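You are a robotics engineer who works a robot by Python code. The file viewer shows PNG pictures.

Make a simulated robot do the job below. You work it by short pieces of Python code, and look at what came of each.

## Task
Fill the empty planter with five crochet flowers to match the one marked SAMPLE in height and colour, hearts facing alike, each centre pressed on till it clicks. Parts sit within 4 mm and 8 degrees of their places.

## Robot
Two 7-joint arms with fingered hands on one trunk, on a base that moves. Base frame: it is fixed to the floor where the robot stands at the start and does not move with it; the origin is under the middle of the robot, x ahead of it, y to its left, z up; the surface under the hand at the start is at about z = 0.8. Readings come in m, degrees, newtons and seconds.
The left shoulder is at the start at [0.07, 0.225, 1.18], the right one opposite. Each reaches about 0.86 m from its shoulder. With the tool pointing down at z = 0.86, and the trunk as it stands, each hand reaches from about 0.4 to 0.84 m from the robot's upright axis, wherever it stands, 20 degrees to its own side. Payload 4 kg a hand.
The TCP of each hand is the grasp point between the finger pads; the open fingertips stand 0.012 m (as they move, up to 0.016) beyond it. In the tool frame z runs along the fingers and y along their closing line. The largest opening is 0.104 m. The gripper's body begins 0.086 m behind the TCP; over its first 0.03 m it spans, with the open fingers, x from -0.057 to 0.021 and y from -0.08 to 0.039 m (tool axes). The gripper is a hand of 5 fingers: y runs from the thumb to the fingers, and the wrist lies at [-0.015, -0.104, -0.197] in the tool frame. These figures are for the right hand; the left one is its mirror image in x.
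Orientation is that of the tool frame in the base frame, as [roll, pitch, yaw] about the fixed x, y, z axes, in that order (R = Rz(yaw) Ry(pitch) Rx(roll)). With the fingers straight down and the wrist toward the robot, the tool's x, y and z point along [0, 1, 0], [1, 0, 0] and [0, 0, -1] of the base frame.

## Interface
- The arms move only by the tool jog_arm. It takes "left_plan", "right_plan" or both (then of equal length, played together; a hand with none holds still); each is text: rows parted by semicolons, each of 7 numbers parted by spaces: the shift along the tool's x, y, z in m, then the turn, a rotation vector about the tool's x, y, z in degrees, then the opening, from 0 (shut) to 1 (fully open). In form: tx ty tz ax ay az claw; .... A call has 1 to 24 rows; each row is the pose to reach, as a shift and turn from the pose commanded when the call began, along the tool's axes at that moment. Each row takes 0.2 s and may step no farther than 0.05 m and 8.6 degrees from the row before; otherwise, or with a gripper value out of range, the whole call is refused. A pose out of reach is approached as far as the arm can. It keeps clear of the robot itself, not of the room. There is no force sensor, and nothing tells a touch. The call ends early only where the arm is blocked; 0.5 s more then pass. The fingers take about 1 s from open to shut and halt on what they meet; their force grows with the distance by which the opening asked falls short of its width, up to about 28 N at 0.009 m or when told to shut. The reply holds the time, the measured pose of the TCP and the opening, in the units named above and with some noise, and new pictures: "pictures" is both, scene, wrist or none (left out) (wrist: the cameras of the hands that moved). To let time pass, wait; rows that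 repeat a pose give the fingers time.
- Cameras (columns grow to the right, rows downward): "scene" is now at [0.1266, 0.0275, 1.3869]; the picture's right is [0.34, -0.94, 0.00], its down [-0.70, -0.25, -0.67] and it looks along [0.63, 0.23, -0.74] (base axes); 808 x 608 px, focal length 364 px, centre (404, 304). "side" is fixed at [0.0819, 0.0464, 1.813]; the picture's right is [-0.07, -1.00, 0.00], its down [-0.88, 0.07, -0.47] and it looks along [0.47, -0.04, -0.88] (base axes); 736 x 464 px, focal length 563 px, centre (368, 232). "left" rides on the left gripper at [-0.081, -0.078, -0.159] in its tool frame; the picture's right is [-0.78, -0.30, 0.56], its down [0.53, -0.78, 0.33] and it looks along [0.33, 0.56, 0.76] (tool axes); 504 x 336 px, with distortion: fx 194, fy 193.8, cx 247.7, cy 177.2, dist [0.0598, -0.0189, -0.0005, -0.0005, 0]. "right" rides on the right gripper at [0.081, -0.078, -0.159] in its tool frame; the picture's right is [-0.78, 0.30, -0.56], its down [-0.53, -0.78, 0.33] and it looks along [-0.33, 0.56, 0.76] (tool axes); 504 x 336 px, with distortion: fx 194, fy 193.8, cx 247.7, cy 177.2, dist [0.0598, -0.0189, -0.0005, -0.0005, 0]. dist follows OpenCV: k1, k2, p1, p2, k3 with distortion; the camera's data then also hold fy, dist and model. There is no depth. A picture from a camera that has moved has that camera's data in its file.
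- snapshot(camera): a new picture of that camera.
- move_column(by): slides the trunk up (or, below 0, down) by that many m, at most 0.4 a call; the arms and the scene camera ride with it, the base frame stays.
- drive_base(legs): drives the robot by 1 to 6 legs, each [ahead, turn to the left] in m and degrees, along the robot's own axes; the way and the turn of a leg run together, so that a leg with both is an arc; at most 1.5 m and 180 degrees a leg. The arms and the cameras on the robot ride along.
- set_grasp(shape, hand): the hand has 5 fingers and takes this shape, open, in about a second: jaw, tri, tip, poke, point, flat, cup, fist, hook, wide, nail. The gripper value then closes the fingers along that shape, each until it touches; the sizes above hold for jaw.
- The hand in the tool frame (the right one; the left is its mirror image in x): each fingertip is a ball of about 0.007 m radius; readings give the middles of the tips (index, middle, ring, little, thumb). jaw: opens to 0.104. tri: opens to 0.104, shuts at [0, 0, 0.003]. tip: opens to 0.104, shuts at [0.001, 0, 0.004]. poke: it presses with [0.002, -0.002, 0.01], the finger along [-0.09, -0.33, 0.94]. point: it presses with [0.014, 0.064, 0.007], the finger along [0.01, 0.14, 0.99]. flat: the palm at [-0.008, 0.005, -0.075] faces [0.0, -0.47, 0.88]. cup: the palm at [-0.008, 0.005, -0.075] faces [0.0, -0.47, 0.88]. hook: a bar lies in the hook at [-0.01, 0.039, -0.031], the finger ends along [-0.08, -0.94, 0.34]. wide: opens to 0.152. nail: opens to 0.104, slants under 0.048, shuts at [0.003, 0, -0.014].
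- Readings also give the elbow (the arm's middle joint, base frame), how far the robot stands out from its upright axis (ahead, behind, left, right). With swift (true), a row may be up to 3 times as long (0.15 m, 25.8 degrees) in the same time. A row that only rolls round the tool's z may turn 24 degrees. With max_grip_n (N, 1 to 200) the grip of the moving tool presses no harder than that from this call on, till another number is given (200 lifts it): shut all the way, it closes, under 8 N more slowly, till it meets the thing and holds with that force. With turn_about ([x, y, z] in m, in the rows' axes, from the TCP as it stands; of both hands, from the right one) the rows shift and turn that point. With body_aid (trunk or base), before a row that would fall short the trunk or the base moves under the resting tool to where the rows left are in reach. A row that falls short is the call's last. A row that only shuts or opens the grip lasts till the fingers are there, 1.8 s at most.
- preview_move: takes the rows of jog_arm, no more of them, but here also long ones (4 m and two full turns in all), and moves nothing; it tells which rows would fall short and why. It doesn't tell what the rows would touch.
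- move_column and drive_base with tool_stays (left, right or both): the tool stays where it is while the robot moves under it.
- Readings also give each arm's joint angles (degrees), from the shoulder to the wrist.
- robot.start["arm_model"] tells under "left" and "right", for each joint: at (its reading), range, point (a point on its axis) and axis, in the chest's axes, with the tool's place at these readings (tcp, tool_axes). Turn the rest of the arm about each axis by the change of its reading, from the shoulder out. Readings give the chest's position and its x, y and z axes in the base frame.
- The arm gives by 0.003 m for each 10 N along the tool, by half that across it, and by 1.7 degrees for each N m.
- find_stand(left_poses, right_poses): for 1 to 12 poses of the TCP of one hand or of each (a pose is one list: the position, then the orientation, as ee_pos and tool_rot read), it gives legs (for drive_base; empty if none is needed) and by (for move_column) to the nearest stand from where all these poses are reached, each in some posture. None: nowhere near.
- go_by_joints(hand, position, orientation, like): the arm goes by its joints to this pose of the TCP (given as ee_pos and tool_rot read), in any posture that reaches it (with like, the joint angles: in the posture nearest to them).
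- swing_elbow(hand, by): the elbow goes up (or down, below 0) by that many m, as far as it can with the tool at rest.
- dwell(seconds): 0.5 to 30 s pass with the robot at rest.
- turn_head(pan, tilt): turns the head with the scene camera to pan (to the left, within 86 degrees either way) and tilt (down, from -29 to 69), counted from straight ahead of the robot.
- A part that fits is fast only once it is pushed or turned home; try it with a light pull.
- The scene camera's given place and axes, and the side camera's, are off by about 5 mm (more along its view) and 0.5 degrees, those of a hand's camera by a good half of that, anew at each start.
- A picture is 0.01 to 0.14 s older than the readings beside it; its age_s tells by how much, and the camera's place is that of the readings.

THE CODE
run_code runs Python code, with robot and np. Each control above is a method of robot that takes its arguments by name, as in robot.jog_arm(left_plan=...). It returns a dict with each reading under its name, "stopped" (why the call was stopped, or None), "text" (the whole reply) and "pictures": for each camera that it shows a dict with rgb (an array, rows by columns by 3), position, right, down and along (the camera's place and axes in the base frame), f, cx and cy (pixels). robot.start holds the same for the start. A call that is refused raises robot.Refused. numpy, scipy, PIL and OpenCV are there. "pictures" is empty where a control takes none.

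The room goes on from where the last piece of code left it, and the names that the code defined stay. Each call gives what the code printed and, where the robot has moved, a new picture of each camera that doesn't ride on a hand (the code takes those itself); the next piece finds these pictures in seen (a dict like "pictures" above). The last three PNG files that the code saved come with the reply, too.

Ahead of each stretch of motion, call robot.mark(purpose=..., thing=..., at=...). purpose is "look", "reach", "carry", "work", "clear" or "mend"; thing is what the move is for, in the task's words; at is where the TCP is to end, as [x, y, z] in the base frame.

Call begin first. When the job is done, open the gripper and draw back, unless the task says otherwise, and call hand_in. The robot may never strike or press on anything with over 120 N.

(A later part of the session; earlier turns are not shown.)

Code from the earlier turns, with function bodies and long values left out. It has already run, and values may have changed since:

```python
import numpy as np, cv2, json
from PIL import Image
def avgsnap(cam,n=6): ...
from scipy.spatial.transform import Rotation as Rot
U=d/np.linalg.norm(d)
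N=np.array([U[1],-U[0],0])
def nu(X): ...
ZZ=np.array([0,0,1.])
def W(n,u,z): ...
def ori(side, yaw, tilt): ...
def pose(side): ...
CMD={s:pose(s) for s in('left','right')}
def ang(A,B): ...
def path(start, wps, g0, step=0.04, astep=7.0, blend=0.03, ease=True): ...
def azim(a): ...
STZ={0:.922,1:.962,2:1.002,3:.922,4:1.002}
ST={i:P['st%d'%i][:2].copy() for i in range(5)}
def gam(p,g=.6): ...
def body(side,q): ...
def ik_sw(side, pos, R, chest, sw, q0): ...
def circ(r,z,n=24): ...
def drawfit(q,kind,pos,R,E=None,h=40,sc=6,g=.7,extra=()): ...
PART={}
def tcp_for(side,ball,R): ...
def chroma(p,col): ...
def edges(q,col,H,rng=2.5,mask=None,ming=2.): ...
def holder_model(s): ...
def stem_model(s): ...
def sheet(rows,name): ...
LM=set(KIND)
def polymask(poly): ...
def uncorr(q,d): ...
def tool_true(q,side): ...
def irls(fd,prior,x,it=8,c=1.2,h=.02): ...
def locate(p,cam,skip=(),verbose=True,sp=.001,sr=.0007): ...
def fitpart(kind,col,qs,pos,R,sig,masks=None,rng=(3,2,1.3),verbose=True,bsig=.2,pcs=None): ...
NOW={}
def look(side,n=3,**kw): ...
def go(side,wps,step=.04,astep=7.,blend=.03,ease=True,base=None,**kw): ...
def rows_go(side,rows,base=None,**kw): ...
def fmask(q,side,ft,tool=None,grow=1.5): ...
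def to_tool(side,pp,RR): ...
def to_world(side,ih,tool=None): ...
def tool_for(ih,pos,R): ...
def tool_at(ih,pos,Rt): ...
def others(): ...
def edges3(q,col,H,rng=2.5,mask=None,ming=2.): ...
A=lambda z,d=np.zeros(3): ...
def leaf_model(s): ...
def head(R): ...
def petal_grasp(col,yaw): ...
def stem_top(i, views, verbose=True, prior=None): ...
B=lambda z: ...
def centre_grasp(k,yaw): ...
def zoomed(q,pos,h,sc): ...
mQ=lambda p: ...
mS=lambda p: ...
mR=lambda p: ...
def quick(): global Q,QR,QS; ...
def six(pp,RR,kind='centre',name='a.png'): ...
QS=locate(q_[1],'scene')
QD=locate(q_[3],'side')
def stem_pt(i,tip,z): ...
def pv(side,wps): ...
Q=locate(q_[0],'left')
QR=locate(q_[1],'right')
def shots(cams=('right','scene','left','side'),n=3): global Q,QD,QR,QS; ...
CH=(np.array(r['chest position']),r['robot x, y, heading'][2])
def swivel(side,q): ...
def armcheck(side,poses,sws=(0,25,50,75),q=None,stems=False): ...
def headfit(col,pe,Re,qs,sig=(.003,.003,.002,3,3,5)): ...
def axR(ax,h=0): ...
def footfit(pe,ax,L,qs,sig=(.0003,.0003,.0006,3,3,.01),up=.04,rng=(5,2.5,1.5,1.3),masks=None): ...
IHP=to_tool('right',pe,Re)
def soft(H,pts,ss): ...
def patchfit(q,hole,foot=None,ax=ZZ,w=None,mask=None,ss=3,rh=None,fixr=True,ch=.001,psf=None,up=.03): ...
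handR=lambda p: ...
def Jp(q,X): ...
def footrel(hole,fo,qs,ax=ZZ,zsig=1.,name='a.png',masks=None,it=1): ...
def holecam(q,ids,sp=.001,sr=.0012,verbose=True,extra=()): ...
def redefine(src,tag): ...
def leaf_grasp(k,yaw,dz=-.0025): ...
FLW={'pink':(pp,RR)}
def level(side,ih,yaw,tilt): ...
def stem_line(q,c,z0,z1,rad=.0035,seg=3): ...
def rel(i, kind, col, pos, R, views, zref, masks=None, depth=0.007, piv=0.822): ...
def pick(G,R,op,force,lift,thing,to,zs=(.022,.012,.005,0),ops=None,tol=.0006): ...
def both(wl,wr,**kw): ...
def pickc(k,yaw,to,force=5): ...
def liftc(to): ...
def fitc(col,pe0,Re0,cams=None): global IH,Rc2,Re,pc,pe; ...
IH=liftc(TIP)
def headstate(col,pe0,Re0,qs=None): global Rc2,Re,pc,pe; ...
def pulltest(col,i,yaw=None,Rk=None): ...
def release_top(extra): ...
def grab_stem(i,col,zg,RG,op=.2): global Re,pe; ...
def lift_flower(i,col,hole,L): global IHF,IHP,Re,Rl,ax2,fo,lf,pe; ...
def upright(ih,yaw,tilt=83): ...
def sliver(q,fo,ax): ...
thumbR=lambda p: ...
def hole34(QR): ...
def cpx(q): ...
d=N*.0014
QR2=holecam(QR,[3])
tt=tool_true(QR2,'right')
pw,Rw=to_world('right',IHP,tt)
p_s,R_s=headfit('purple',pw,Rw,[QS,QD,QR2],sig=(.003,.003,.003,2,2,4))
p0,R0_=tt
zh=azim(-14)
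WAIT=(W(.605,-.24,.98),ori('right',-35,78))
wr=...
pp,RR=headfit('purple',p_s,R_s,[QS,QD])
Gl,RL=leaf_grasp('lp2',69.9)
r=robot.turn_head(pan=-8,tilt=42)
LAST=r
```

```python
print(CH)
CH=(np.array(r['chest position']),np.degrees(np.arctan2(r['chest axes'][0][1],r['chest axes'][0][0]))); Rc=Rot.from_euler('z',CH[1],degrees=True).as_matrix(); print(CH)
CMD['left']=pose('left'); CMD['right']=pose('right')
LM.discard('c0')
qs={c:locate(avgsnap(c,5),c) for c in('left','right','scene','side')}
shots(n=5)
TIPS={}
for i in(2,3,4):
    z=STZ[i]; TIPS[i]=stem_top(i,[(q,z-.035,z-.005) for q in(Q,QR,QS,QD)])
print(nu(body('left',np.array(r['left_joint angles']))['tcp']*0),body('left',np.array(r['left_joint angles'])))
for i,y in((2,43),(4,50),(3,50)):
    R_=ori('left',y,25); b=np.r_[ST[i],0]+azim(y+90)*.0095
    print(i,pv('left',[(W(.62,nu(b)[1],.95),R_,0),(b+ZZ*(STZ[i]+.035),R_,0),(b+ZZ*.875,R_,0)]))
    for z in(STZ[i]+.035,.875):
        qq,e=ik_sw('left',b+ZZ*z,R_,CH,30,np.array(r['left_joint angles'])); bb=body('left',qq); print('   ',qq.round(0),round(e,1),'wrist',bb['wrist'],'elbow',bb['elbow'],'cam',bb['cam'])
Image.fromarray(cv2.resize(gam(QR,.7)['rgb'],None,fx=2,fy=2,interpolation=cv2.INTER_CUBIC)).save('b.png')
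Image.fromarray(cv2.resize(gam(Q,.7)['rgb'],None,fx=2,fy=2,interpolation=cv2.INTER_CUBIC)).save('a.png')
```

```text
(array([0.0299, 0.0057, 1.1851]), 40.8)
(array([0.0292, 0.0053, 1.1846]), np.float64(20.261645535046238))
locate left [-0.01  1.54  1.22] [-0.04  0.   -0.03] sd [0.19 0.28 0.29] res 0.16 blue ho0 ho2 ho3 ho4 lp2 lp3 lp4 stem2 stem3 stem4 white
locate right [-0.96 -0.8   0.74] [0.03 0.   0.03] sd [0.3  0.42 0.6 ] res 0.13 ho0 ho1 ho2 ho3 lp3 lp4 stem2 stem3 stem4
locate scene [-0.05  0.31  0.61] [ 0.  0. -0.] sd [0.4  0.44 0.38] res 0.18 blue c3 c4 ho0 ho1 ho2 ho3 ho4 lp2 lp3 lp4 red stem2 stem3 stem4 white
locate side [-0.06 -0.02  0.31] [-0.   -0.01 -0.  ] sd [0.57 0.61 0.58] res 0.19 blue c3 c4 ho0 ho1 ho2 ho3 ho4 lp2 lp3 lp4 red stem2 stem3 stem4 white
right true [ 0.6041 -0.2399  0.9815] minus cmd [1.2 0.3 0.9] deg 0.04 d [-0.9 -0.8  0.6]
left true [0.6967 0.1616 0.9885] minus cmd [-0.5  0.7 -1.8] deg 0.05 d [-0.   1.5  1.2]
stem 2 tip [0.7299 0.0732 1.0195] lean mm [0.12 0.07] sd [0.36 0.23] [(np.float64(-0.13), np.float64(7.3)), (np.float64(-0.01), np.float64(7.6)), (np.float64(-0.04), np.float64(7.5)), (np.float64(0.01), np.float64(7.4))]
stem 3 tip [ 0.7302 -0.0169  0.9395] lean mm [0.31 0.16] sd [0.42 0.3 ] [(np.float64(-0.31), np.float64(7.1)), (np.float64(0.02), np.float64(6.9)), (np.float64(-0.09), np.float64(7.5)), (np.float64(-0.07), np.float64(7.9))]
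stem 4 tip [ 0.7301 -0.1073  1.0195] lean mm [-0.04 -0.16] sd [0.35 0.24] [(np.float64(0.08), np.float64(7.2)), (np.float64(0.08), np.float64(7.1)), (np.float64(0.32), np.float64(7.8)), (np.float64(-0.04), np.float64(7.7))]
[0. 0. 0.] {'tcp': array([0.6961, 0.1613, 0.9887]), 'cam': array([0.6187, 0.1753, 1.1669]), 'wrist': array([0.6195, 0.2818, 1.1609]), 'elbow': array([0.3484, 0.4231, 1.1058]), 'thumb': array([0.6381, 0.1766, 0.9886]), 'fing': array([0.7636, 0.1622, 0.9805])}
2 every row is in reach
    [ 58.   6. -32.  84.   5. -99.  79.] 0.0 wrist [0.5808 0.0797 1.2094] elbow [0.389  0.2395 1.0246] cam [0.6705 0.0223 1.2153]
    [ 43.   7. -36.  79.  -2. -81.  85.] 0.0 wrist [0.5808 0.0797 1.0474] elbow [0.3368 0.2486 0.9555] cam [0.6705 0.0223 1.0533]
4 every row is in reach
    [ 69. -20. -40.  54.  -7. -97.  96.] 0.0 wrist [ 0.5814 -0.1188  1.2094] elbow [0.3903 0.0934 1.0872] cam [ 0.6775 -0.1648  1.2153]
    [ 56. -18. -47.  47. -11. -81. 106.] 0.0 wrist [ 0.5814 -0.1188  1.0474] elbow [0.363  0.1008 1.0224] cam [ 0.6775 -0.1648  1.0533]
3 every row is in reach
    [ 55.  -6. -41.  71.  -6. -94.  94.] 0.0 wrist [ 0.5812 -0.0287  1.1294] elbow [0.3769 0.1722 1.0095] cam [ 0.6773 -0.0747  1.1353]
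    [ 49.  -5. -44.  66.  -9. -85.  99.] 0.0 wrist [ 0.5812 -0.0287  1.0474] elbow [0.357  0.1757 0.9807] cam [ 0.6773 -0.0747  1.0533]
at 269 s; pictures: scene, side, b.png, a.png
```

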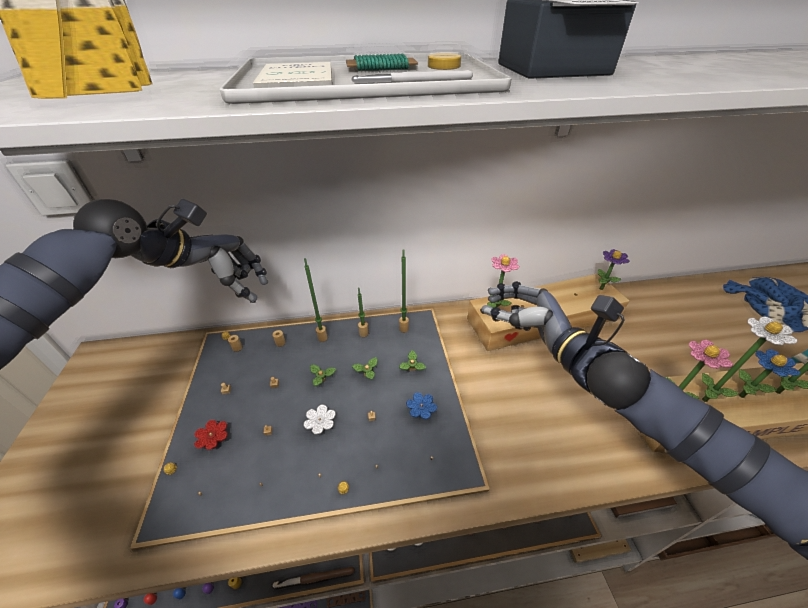

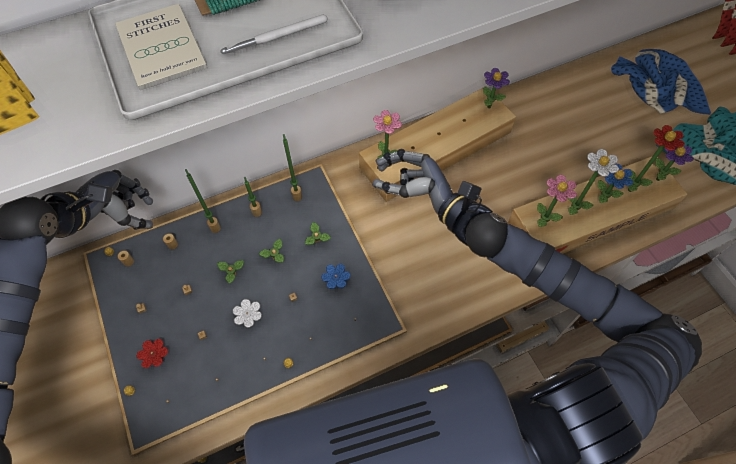

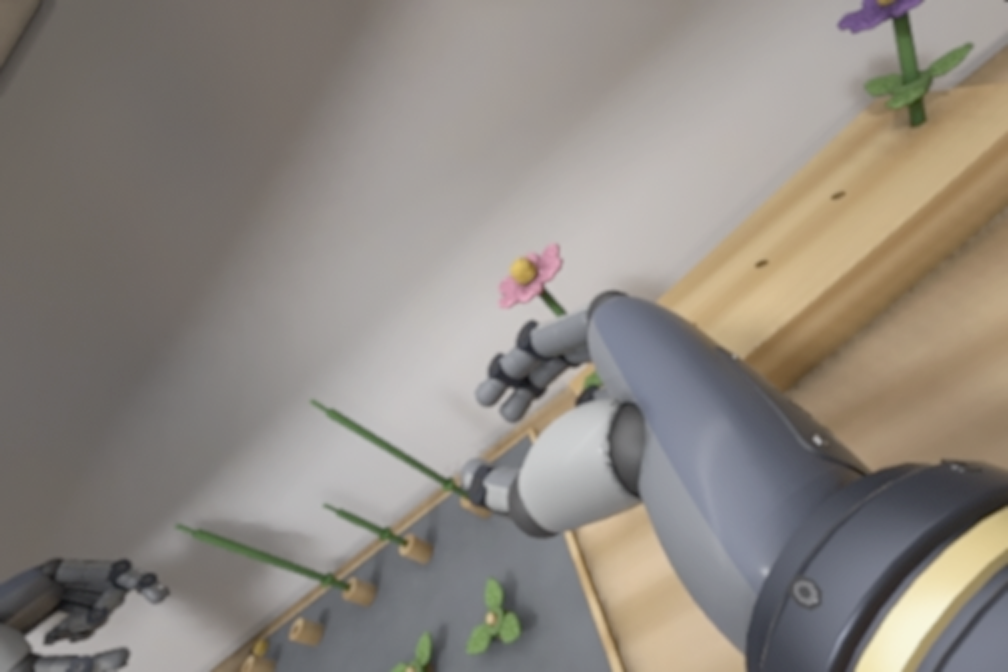

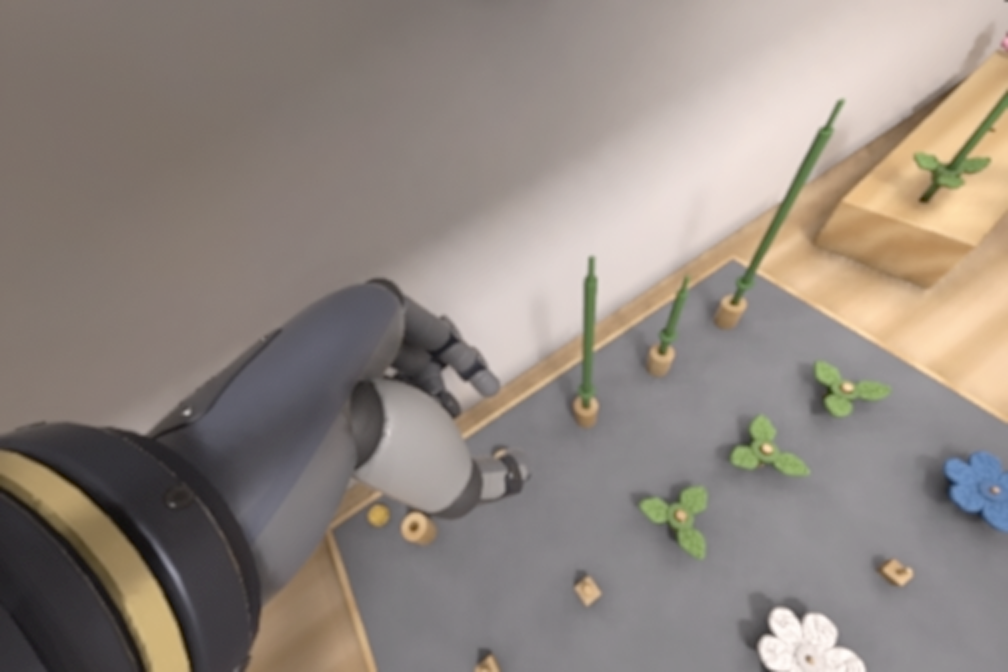

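```python
Gl,RL=leaf_grasp('lp2',69.9)
robot.mark(purpose='reach',thing='leaf for the tall stem',at=Gl.tolist())
wl=[(W(.625,.11,.92),ori('left',50,25),.32),(Gl+ZZ*.028,RL,.32)]
print(pv('left',wl+[(Gl,RL,.32)]))
r=go('left',wl,blend=.04)
LM.discard('lp2'); shots(('left','scene'))
lf,Rl,El=fitpart('leaf','green',[Q,QS],*PART['lp2'],[.002,.002,.0005,3,3,5],masks=[fmask(Q,'left',np.array(r['left_fingertips'])),None]); print(nu(PART['lp2'][0]))
sheet([[drawfit(Q,None,lf,Rl,h=50,sc=6),drawfit(Q,'leaf',lf,Rl,h=50,sc=6)]],'a.png')
```

```text
every row is in reach
left nuz [0.6076 0.0777 0.8544] yaw 69.9  err vs cmd mm [-1.   0.6  1.6] deg 0.06 gap 0.0312 q [53.7, 17.5, -72.5, 95.4, 12.9, -109.8, 138.5] elbow [0.3626 0.2992 0.9994] t 272.2 rows 14
left true [0.6072 0.0759 0.8537] minus cmd [-1.5 -1.2  0.9] deg 0.14 d [ 0.4  1.6 -0.4]
leaf nuz [0.6194 0.0733 0.8254] head 39.8 axis [ 0.001 -0.021  1.   ] n [109, 0] rms 0.17 sd [0.11 0.2  0.48 1.08 1.16 0.3 ] bias [-0.1  0. ]
[0.6194 0.0731 0.8255]
at 272 s; pictures: scene, side, a.png
```

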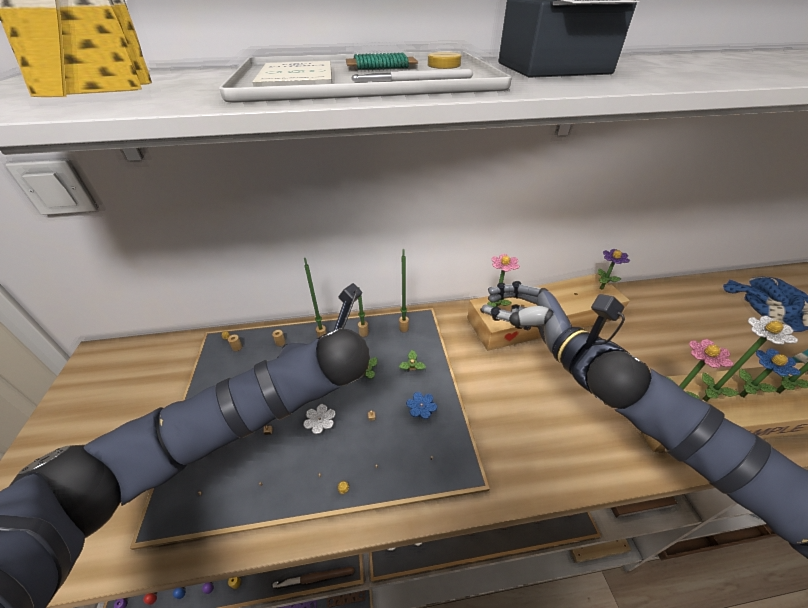

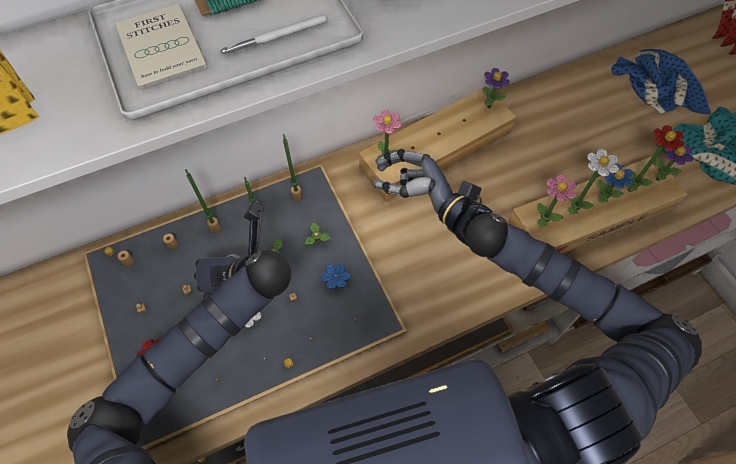

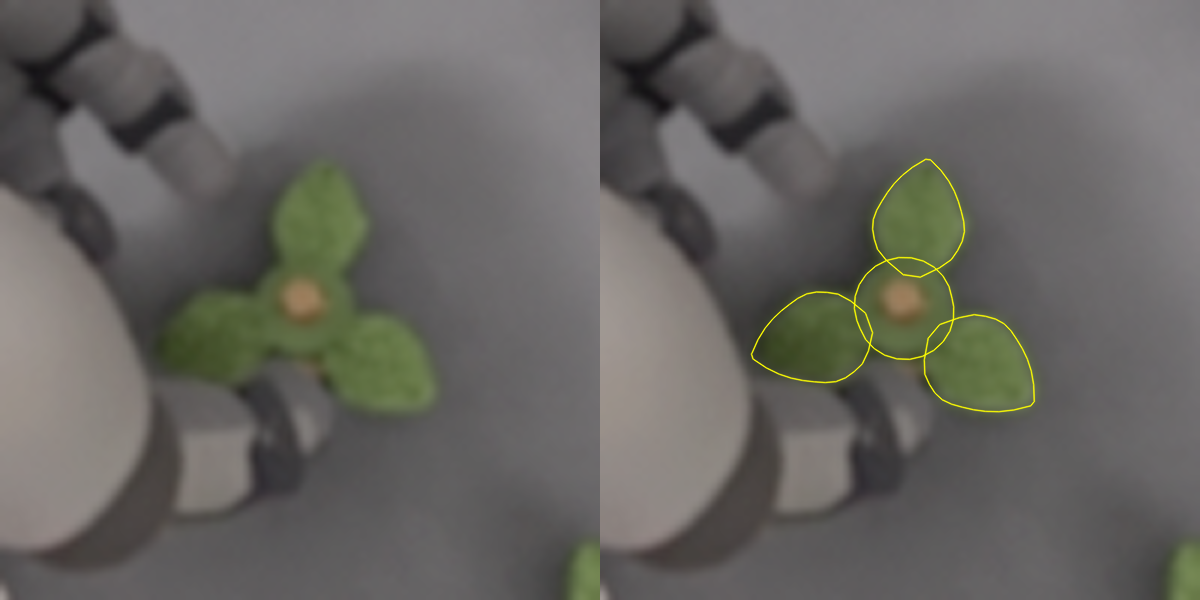

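```python
def fit_held(kind,col,qs=None,rng=(4,2,1.3),sig=(.002,.002,.002,6,6,5)):
    global IH,hp,hR
    qs=qs or [Q,QS,QR]; ft=np.array(LAST['left_fingertips']); hp,hR=to_world('left',IH)
    hp,hR,E=fitpart(kind,col,qs,hp,hR,list(sig),masks=[fmask(q,'left',ft,tool=NOW['left']) for q in qs],rng=rng)
    IH=to_tool('left',hp,hR); print('in hand',IH[0]); return E
def views(kind,i,name='a.png'):
    cc=[TIPS[i]+circ(.0019,0),TIPS[i]-ZZ*.0175+circ(.0035,0)]
    sheet([[drawfit(Q,kind,hp,hR,h=40,sc=6,extra=cc),drawfit(QS,kind,hp,hR,h=24,sc=10,extra=cc),drawfit(QR,kind,hp,hR,h=30,sc=8,extra=cc)],[drawfit(Q,None,hp,hR,h=40,sc=6,g=.55),drawfit(QS,None,hp,hR,h=24,sc=10),drawfit(QR,None,hp,hR,h=30,sc=8)]],name)
r=pick(Gl,RL,.32,6,.028,'leaf for the tall stem',np.r_[ST[2],.88],zs=(.018,.009,.003,0))
shots(('left',)); IH=to_tool('left',PART['lp2'][0]+ZZ*.028,PART['lp2'][1]); E=fit_held('leaf','green',[Q])
if len(E[0])>70 and abs(hp[2]-.8535)<.004 and r['left_finger_gap']>.004:
    RT=level('left',IH,40,25); T=TIPS[2]+ZZ*.014-RT@IH[0]; print(nu(T))
    wl=[(W(.625,.08,.93),ori('left',50,25),0),(W(.665,.08,1.025),RT,0),(T-N*.03+ZZ*.002,RT,0),(T,RT,0)]
    print(pv('left',wl))
    r=go('left',wl,step=.035,blend=.03)
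    LM.discard('stem2'); shots(n=4); fit_held('leaf','green'); views('leaf',2)
    off=rel(2,'leaf','green',hp,hR,[(Q,.93,.97),(QS,.96,.995),(QR,.96,.998)],1.002)
```

```text
left nuz [0.609  0.0771 0.8257] yaw 69.7  err vs cmd mm [ 0.3 -0.   0.9] deg 0.21 gap 0.0312 q [51.9, 17.3, -74.4, 92.2, 11.5, -105.8, 140.0] elbow [0.354  0.2974 0.9902] t 273.3 rows 4
left true [0.6091 0.0765 0.824 ] minus cmd [ 0.4 -0.5 -0.8] deg 0.21 d [0.7 1.  1.2]
off mm [-0.43  0.52  0.77]
left nuz [0.6091 0.078  0.8253] yaw 70.2  err vs cmd mm [0.4 1.  0.5] deg 0.42 gap 0.0064 q [52.0, 17.1, -74.4, 92.0, 11.4, -106.3, 140.0] elbow [0.3582 0.2958 0.9934] t 274.7 rows 2
[-0.0016, 0.0106, 0.0055] [-0.0004, -0.0149, 0.0034]
left nuz [0.6084 0.08   0.8541] yaw 70.0  err vs cmd mm [-0.3  2.9  1.3] deg 0.30 gap 0.0045 q [53.5, 17.5, -72.4, 95.0, 12.5, -109.6, 138.2] elbow [0.3639 0.2971 0.9974] t 275.9 rows 4
left true [0.6089 0.0784 0.8531] minus cmd [0.2 1.3 0.3] deg 0.25 d [1.2 1.1 0.1]
leaf nuz [0.6205 0.0724 0.8544] head 36.1 axis [-0.029  0.02   0.999] n [104] rms 0.25 sd [0.15 0.65 1.48 1.21 0.98 0.26] bias [-0.1]
in hand [-0.0122 -0.0017  0.0043]
[0.7229 0.0842 1.0327]
every row is in reach
left nuz [0.7238 0.085  1.0341] yaw 39.7  err vs cmd mm [0.9 0.8 1.4] deg 0.36 gap 0.0044 q [75.3, 21.6, -63.3, 84.0, 33.4, -90.6, 97.0] elbow [0.4063 0.3206 1.111 ] t 278.4 rows 10
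right true [ 0.604  -0.2399  0.9815] minus cmd [1.1 0.2 0.9] deg 0.04 d [-0.9 -0.8  0.5]
left true [0.7244 0.0837 1.0325] minus cmd [ 1.5 -0.5 -0.2] deg 0.34 d [1.6 0.4 1.1]
leaf nuz [0.7321 0.0726 1.033 ] head 7.5 axis [0.024 0.027 0.999] n [94, 18, 30] rms 0.19 sd [0.11 0.12 0.19 0.6  0.59 0.26] bias [-0.12  0.11  0.3 ]
in hand [-0.0125 -0.0012  0.0047]
left az 42 part 1.83 stem -0.06 [ 0.01 -0.05 -0.09] n 107
scene az 10 part 0.70 stem -0.06 [-0.05 -0.06 -0.05] n 38
right az 55 part 1.60 stem -0.22 [-0.22 -0.17 -0.21] n 31
part - stem mm [ 2.09 -0.5 ] stem lean [-0.13  0.01] sd [0.39 0.31]
at 278 s; pictures: scene, side, a.png
```

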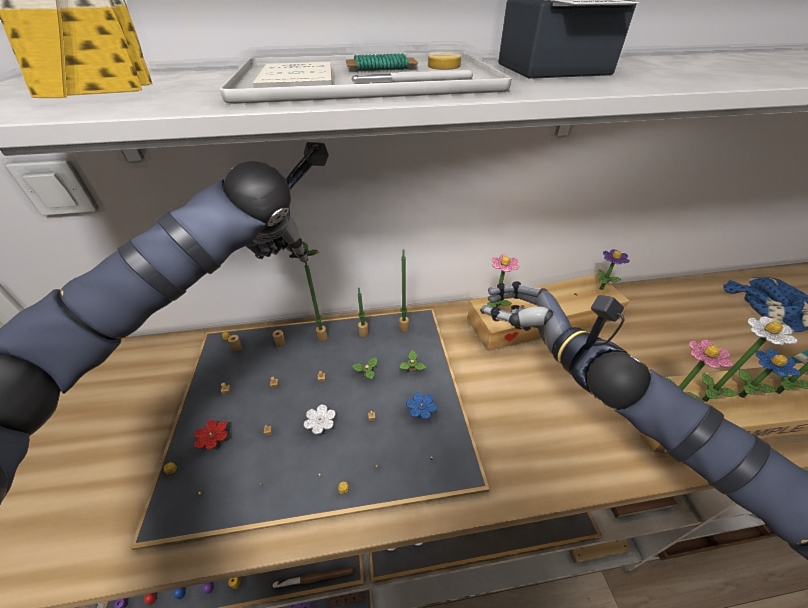

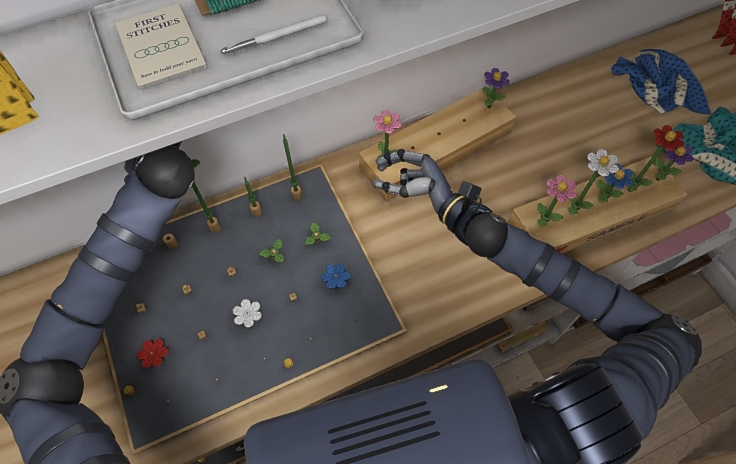

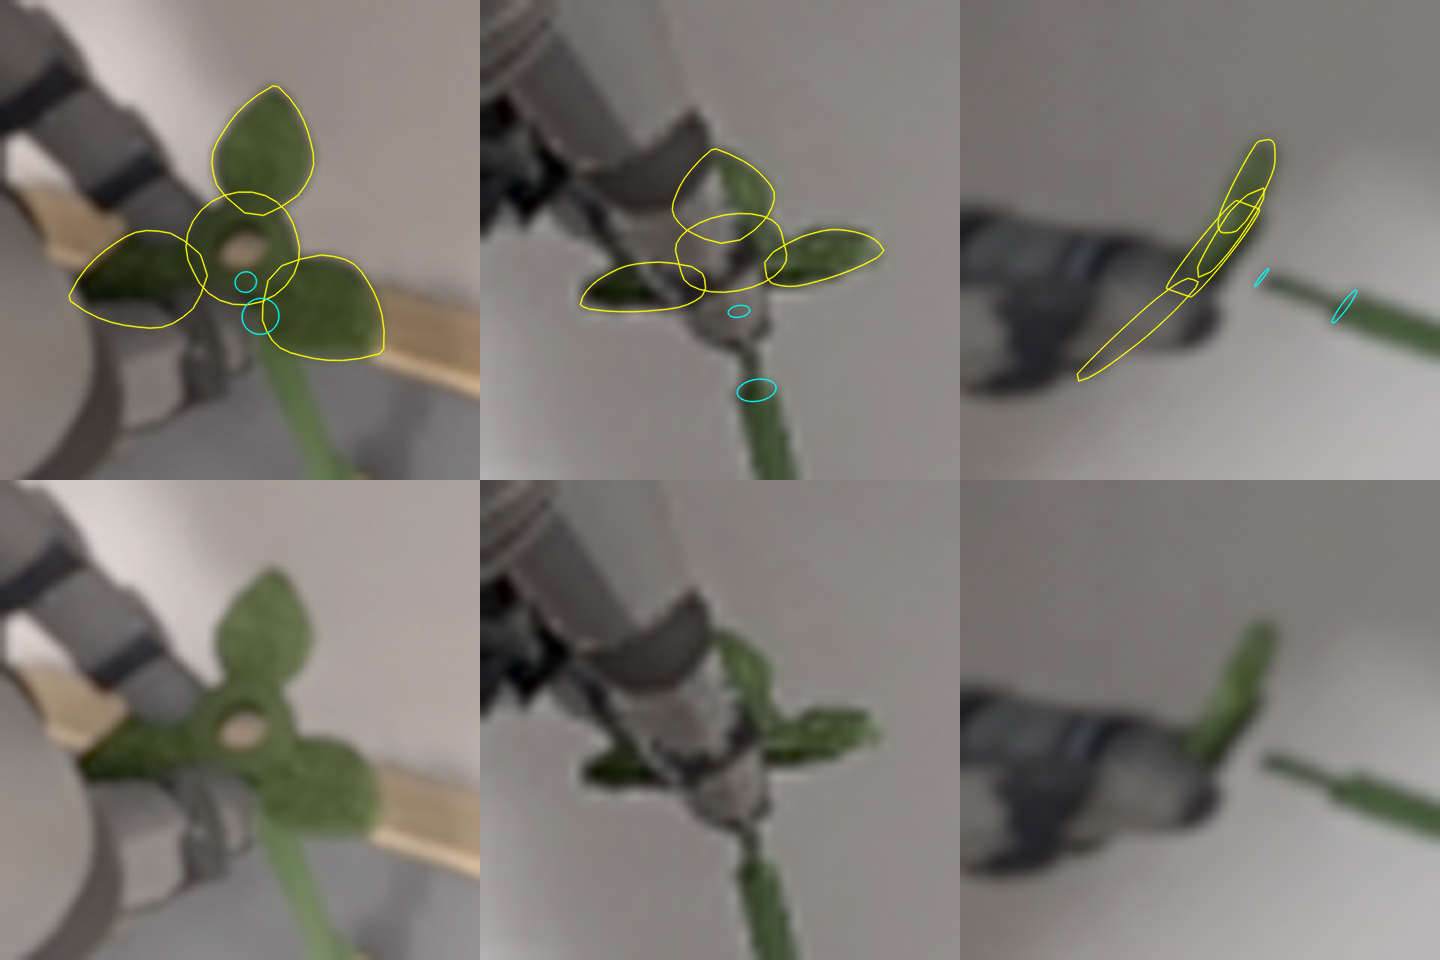

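```python
p0,R0_=CMD['left']; d=-off; dz=hp[2]-(STZ[2]+.0105)
r=rows_go('left',[(p0+d*k-ZZ*dz*z,R0_,0) for k,z in((.8,.05),(1,.25),(1,.6),(1,.88),(1,1))],base=CMD['left'])
shots(n=5); fit_held('leaf','green'); views('leaf',2)
off=rel(2,'leaf','green',hp,hR,[(Q,.92,.955),(QS,.955,.985),(QR,.96,.995)],1.002)
```

```text
left nuz [0.7208 0.0843 1.0119] yaw 39.8  err vs cmd mm [-0.1 -0.4 -0.3] deg 0.29 gap 0.0042 q [73.8, 22.4, -65.2, 84.9, 32.6, -88.9, 98.9] elbow [0.4038 0.3241 1.1047] t 279.9 rows 5
right true [ 0.6041 -0.2401  0.9816] minus cmd [1.1 0.  1. ] deg 0.04 d [-0.9 -0.9  0.5]
left true [0.7221 0.0834 1.0105] minus cmd [ 1.3 -1.3 -1.6] deg 0.23 d [ 1.5 -0.4  1.4]
leaf nuz [0.7293 0.0719 1.0114] head 8.1 axis [-0.014 -0.006  1.   ] n [96, 19, 27] rms 0.22 sd [0.11 0.13 0.21 0.66 0.66 0.25] bias [-0.06  0.04  0.11]
in hand [-0.0127 -0.0019  0.0044]
left az 41 part 0.61 stem 0.07 [ 0.07 -0.11  0.18] n 108
scene az 10 part 0.38 stem -0.12 [-0.15 -0.15 -0.01] n 43
right az 55 part 0.40 stem -0.27 [-0.25 -0.26 -0.21] n 26
part - stem mm [ 0.41 -0.41] stem lean [-0.01  0.04] sd [0.4  0.31]
at 280 s; pictures: scene, side, a.png
```

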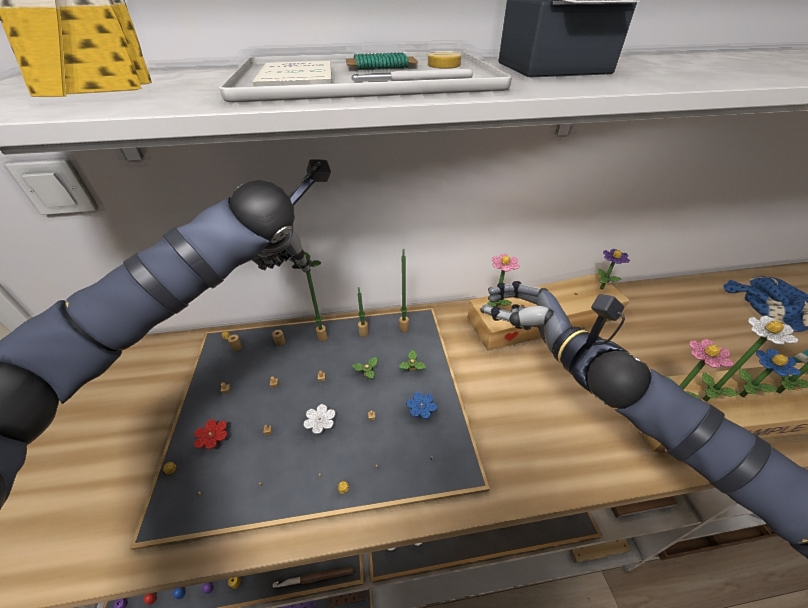

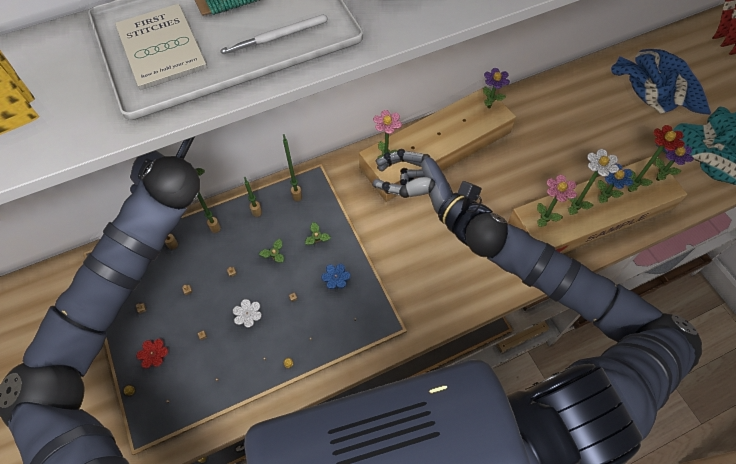

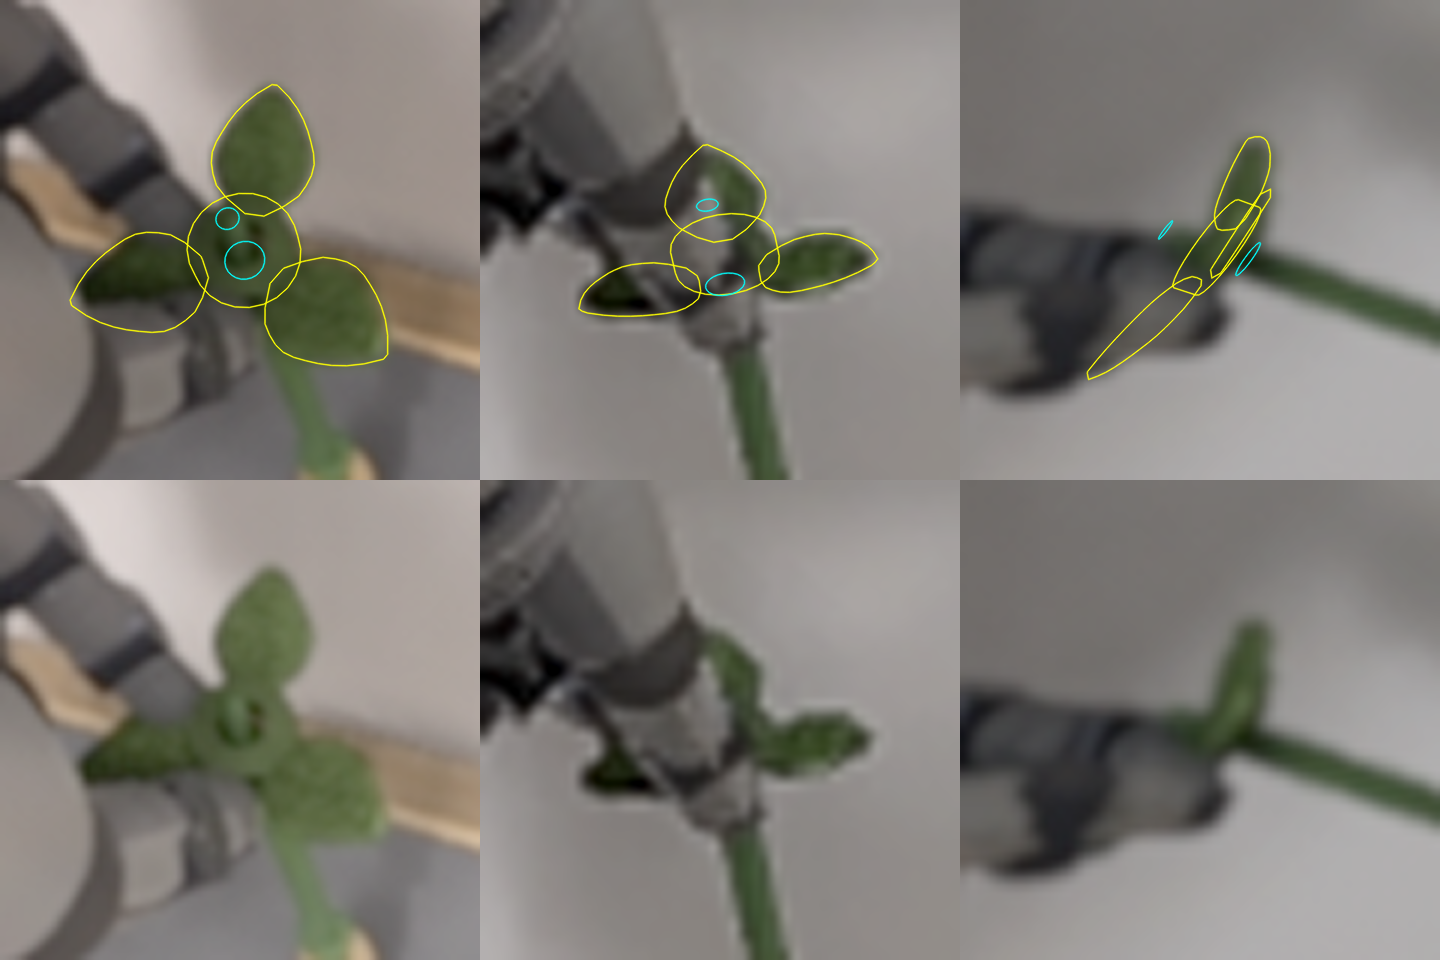

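```python
ih0=IH; p0,R0_=CMD['left']; d=-N*.0002+U*.0006
r=rows_go('left',[(p0+d-ZZ*z,R0_,0) for z in(0,.0018,.0036,.0055)],base=CMD['left'])
shots(n=3); fit_held('leaf','green'); views('leaf',2); print('slip mm',((IH[0]-ih0[0])*1000).round(2),'deg',ang(IH[1],ih0[1]))
off=rel(2,'leaf','green',hp,hR,[(Q,.92,.95),(QS,.955,.98),(QR,.96,.99)],1.002)
```

```text
left nuz [0.7216 0.0842 1.0071] yaw 39.8  err vs cmd mm [ 1.  -1.1  0.4] deg 0.24 gap 0.0044 q [73.2, 22.6, -65.3, 85.1, 32.3, -88.5, 99.1] elbow [0.4028 0.3283 1.1024] t 281.1 rows 4
right true [ 0.6041 -0.24    0.9815] minus cmd [1.1 0.1 0.9] deg 0.04 d [-0.9 -0.9  0.4]
left true [0.7219 0.0844 1.0054] minus cmd [ 1.3 -0.9 -1.3] deg 0.22 d [0.3 0.4 1.6]
leaf nuz [0.7294 0.0733 1.0063] head 6.5 axis [-0.025  0.006  1.   ] n [94, 18, 33] rms 0.34 sd [0.12 0.14 0.22 0.71 0.71 0.29] bias [-0.13  0.04  0.05]
in hand [-0.0126 -0.0013  0.0043]
slip mm [ 0.13  0.54 -0.12] deg 1.891231019019463
left az 40 part -0.31 stem -0.16 [-0.1] n 107
scene az 10 part -1.06 stem -0.41 [-0.43 -0.23 -0.36] n 34
right az 55 part -1.02 stem -0.71 [-0.62 -0.61 -0.65] n 31
part - stem mm [0.33 0.62] stem lean [-0.22  0.24] sd [0.41 0.31]
at 281 s; pictures: scene, side, a.png
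```

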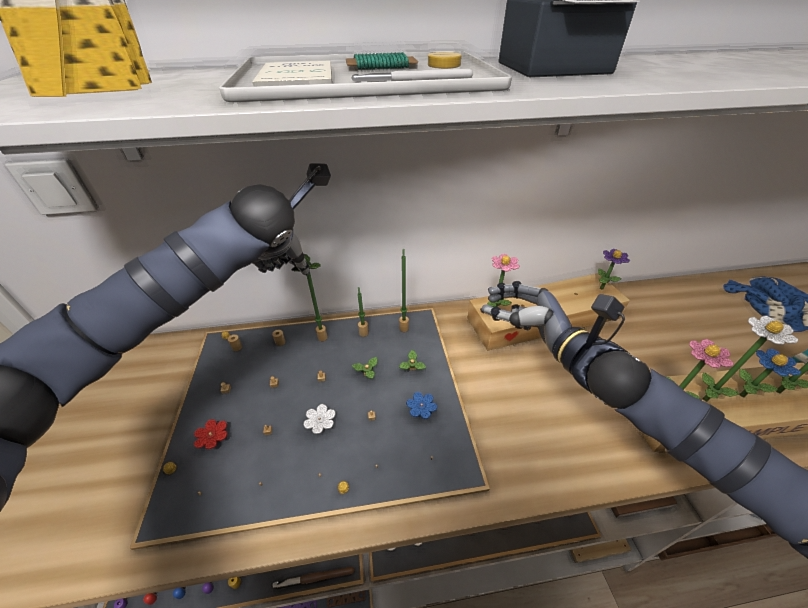

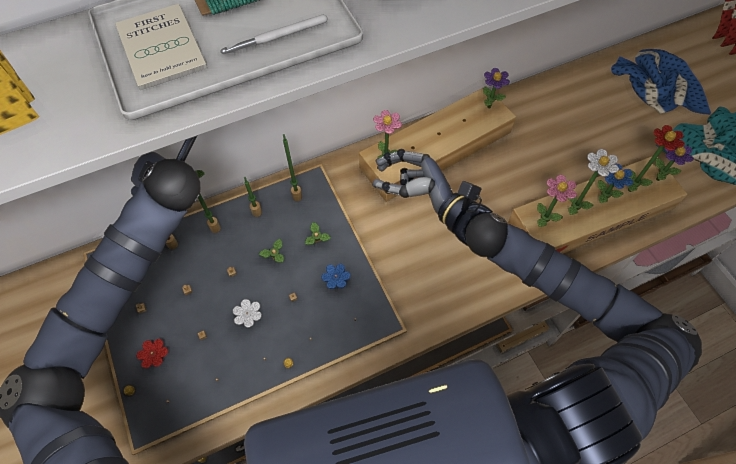

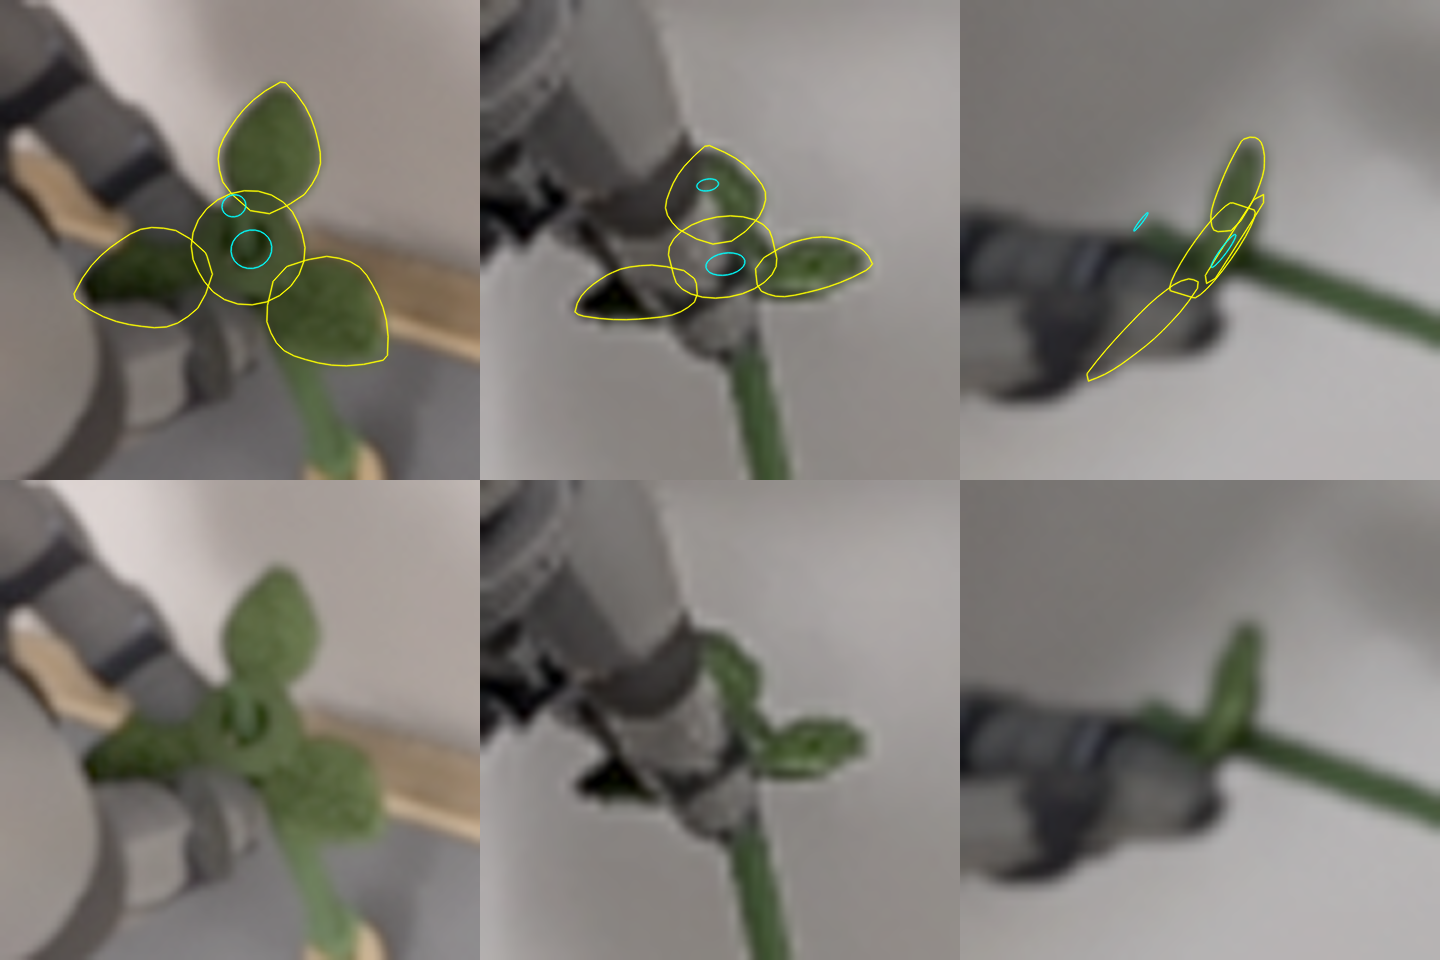

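```python
def slide_leaf(i):
    p0,R0_=CMD['left']; d=np.r_[ST[i]-hp[:2],0]*.7; D=hp[2]-.8765
    rows=[(p0-ZZ*.003,R0_,0),(p0-ZZ*.008,R0_,0)]+path((p0-ZZ*.008,R0_),[(p0+d-ZZ*D,R0_,0)],0,.018)
    r=rows_go('left',rows,base=CMD['left']); shots(n=2); fit_held('leaf','green',rng=(5,3,2,1.3)); return r
r=slide_leaf(2)
if abs(hp[2]-.8765)<.003:
    Gp,Rp=petal_grasp('white',20.)
    p0,R0_=NOW['left']; a=azim(142)
    robot.mark(purpose='clear',thing='leaf on the tall stem',at=(p0+a*.05+ZZ*.03).tolist())
    r=rows_go('left',[(p0,R0_,.24)])
    robot.mark(purpose='reach',thing='white petals',at=Gp.tolist())
    r=go('left',[(p0+a*.012+ZZ*.014,R0_,.24),(p0+a*.045+ZZ*.025,R0_,.24),(W(.58,.09,.90),Rp,.6),(Gp+ZZ*.03,Rp,.6)],step=.03,blend=.02)
    LM.discard('white'); shots(n=4)
    lf2_,Rl2_,_=fitpart('leaf','green',[Q,QS,QR],np.r_[ST[2],.875],hR,[.001,.001,.003,4,4,10],rng=(4,2,1.3))
    pt_,Rt_,El=fitpart('petal','white',[Q,QS],*PART['white'],[.002,.002,.001,3,3,5],masks=[fmask(Q,'left',np.array(r['left_fingertips'])),None]); print(nu(PART['white'][0]),head(PART['white'][1]))
    TIPS[2]=stem_top(2,[(q,.965,.997) for q in(Q,QR,QS,QD)])
    sheet([[drawfit(Q,'petal',pt_,Rt_,h=60,sc=5),drawfit(QS,'leaf',lf2_,Rl2_,h=30,sc=10)]],'a.png')
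```

```text
left nuz [0.7212 0.0872 0.8764] yaw 39.8  err vs cmd mm [ 0.3  2.  -0.4] deg 0.30 gap 0.0044 q [61.4, 21.8, -69.7, 79.8, 22.4, -76.0, 104.1] elbow [0.38   0.3232 1.0427] t 283.7 rows 11
right true [ 0.6041 -0.24    0.9814] minus cmd [1.2 0.1 0.8] deg 0.04 d [-0.9 -0.8  0.6]
left true [0.7213 0.0848 0.876 ] minus cmd [ 0.4 -0.4 -0.8] deg 0.29 d [ 2.3  0.6 -0.5]
leaf nuz [0.7291 0.0742 0.8756] head 6.0 axis [-0.025  0.016  1.   ] n [91, 18, 31] rms 0.30 sd [0.13 0.17 0.31 0.7  0.74 0.28] bias [ 0.15 -0.01 -0.03]
in hand [-0.012  -0.0008  0.0054]
left nuz [0.7212 0.0871 0.8768] yaw 39.8  err vs cmd mm [-0.2  2.3  0.8] deg 0.03 gap 0.0245 q [61.4, 21.8, -69.6, 79.8, 22.4, -76.1, 104.1] elbow [0.38   0.3232 1.0427] t 285.5 rows 1
left nuz [0.5177 0.0734 0.8591] yaw 20.3  err vs cmd mm [-1.4 -1.1  1. ] deg 0.39 gap 0.0595 q [47.8, 42.4, -74.4, 123.9, 16.2, -77.8, 107.8] elbow [0.2971 0.4291 1.0179] t 287.9 rows 10
right true [ 0.6039 -0.2401  0.9817] minus cmd [0.9 0.1 1.1] deg 0.04 d [-0.9 -0.9  0.4]
left true [0.5174 0.0742 0.8582] minus cmd [-1.7 -0.3  0. ] deg 0.34 d [-0.7  0.7  0.7]
leaf nuz [0.7296 0.0734 0.8747] head 8.1 axis [-0.003 -0.005  1.   ] n [83, 56, 59] rms 0.46 sd [0.3  0.25 0.21 0.45 0.52 0.51] bias [0.37 0.05 0.11]
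petal nuz [0.5194 0.0724 0.8267] head -9.5 axis [ 0.012 -0.022  1.   ] n [98, 45] rms 0.14 sd [0.24 0.2  0.66 0.87 0.92 0.31] bias [ 0.01 -0.03]
[0.5198 0.0726 0.8258] -10.03113458459535
stem 2 tip [0.7297 0.0731 1.0195] lean mm [-0.12 -0.02] sd [0.63 0.32] [None, (np.float64(-0.07), np.float64(7.2)), (np.float64(-0.06), np.float64(7.5)), (np.float64(0.08), np.float64(7.4))]
at 288 s; pictures: scene, side, a.png
```

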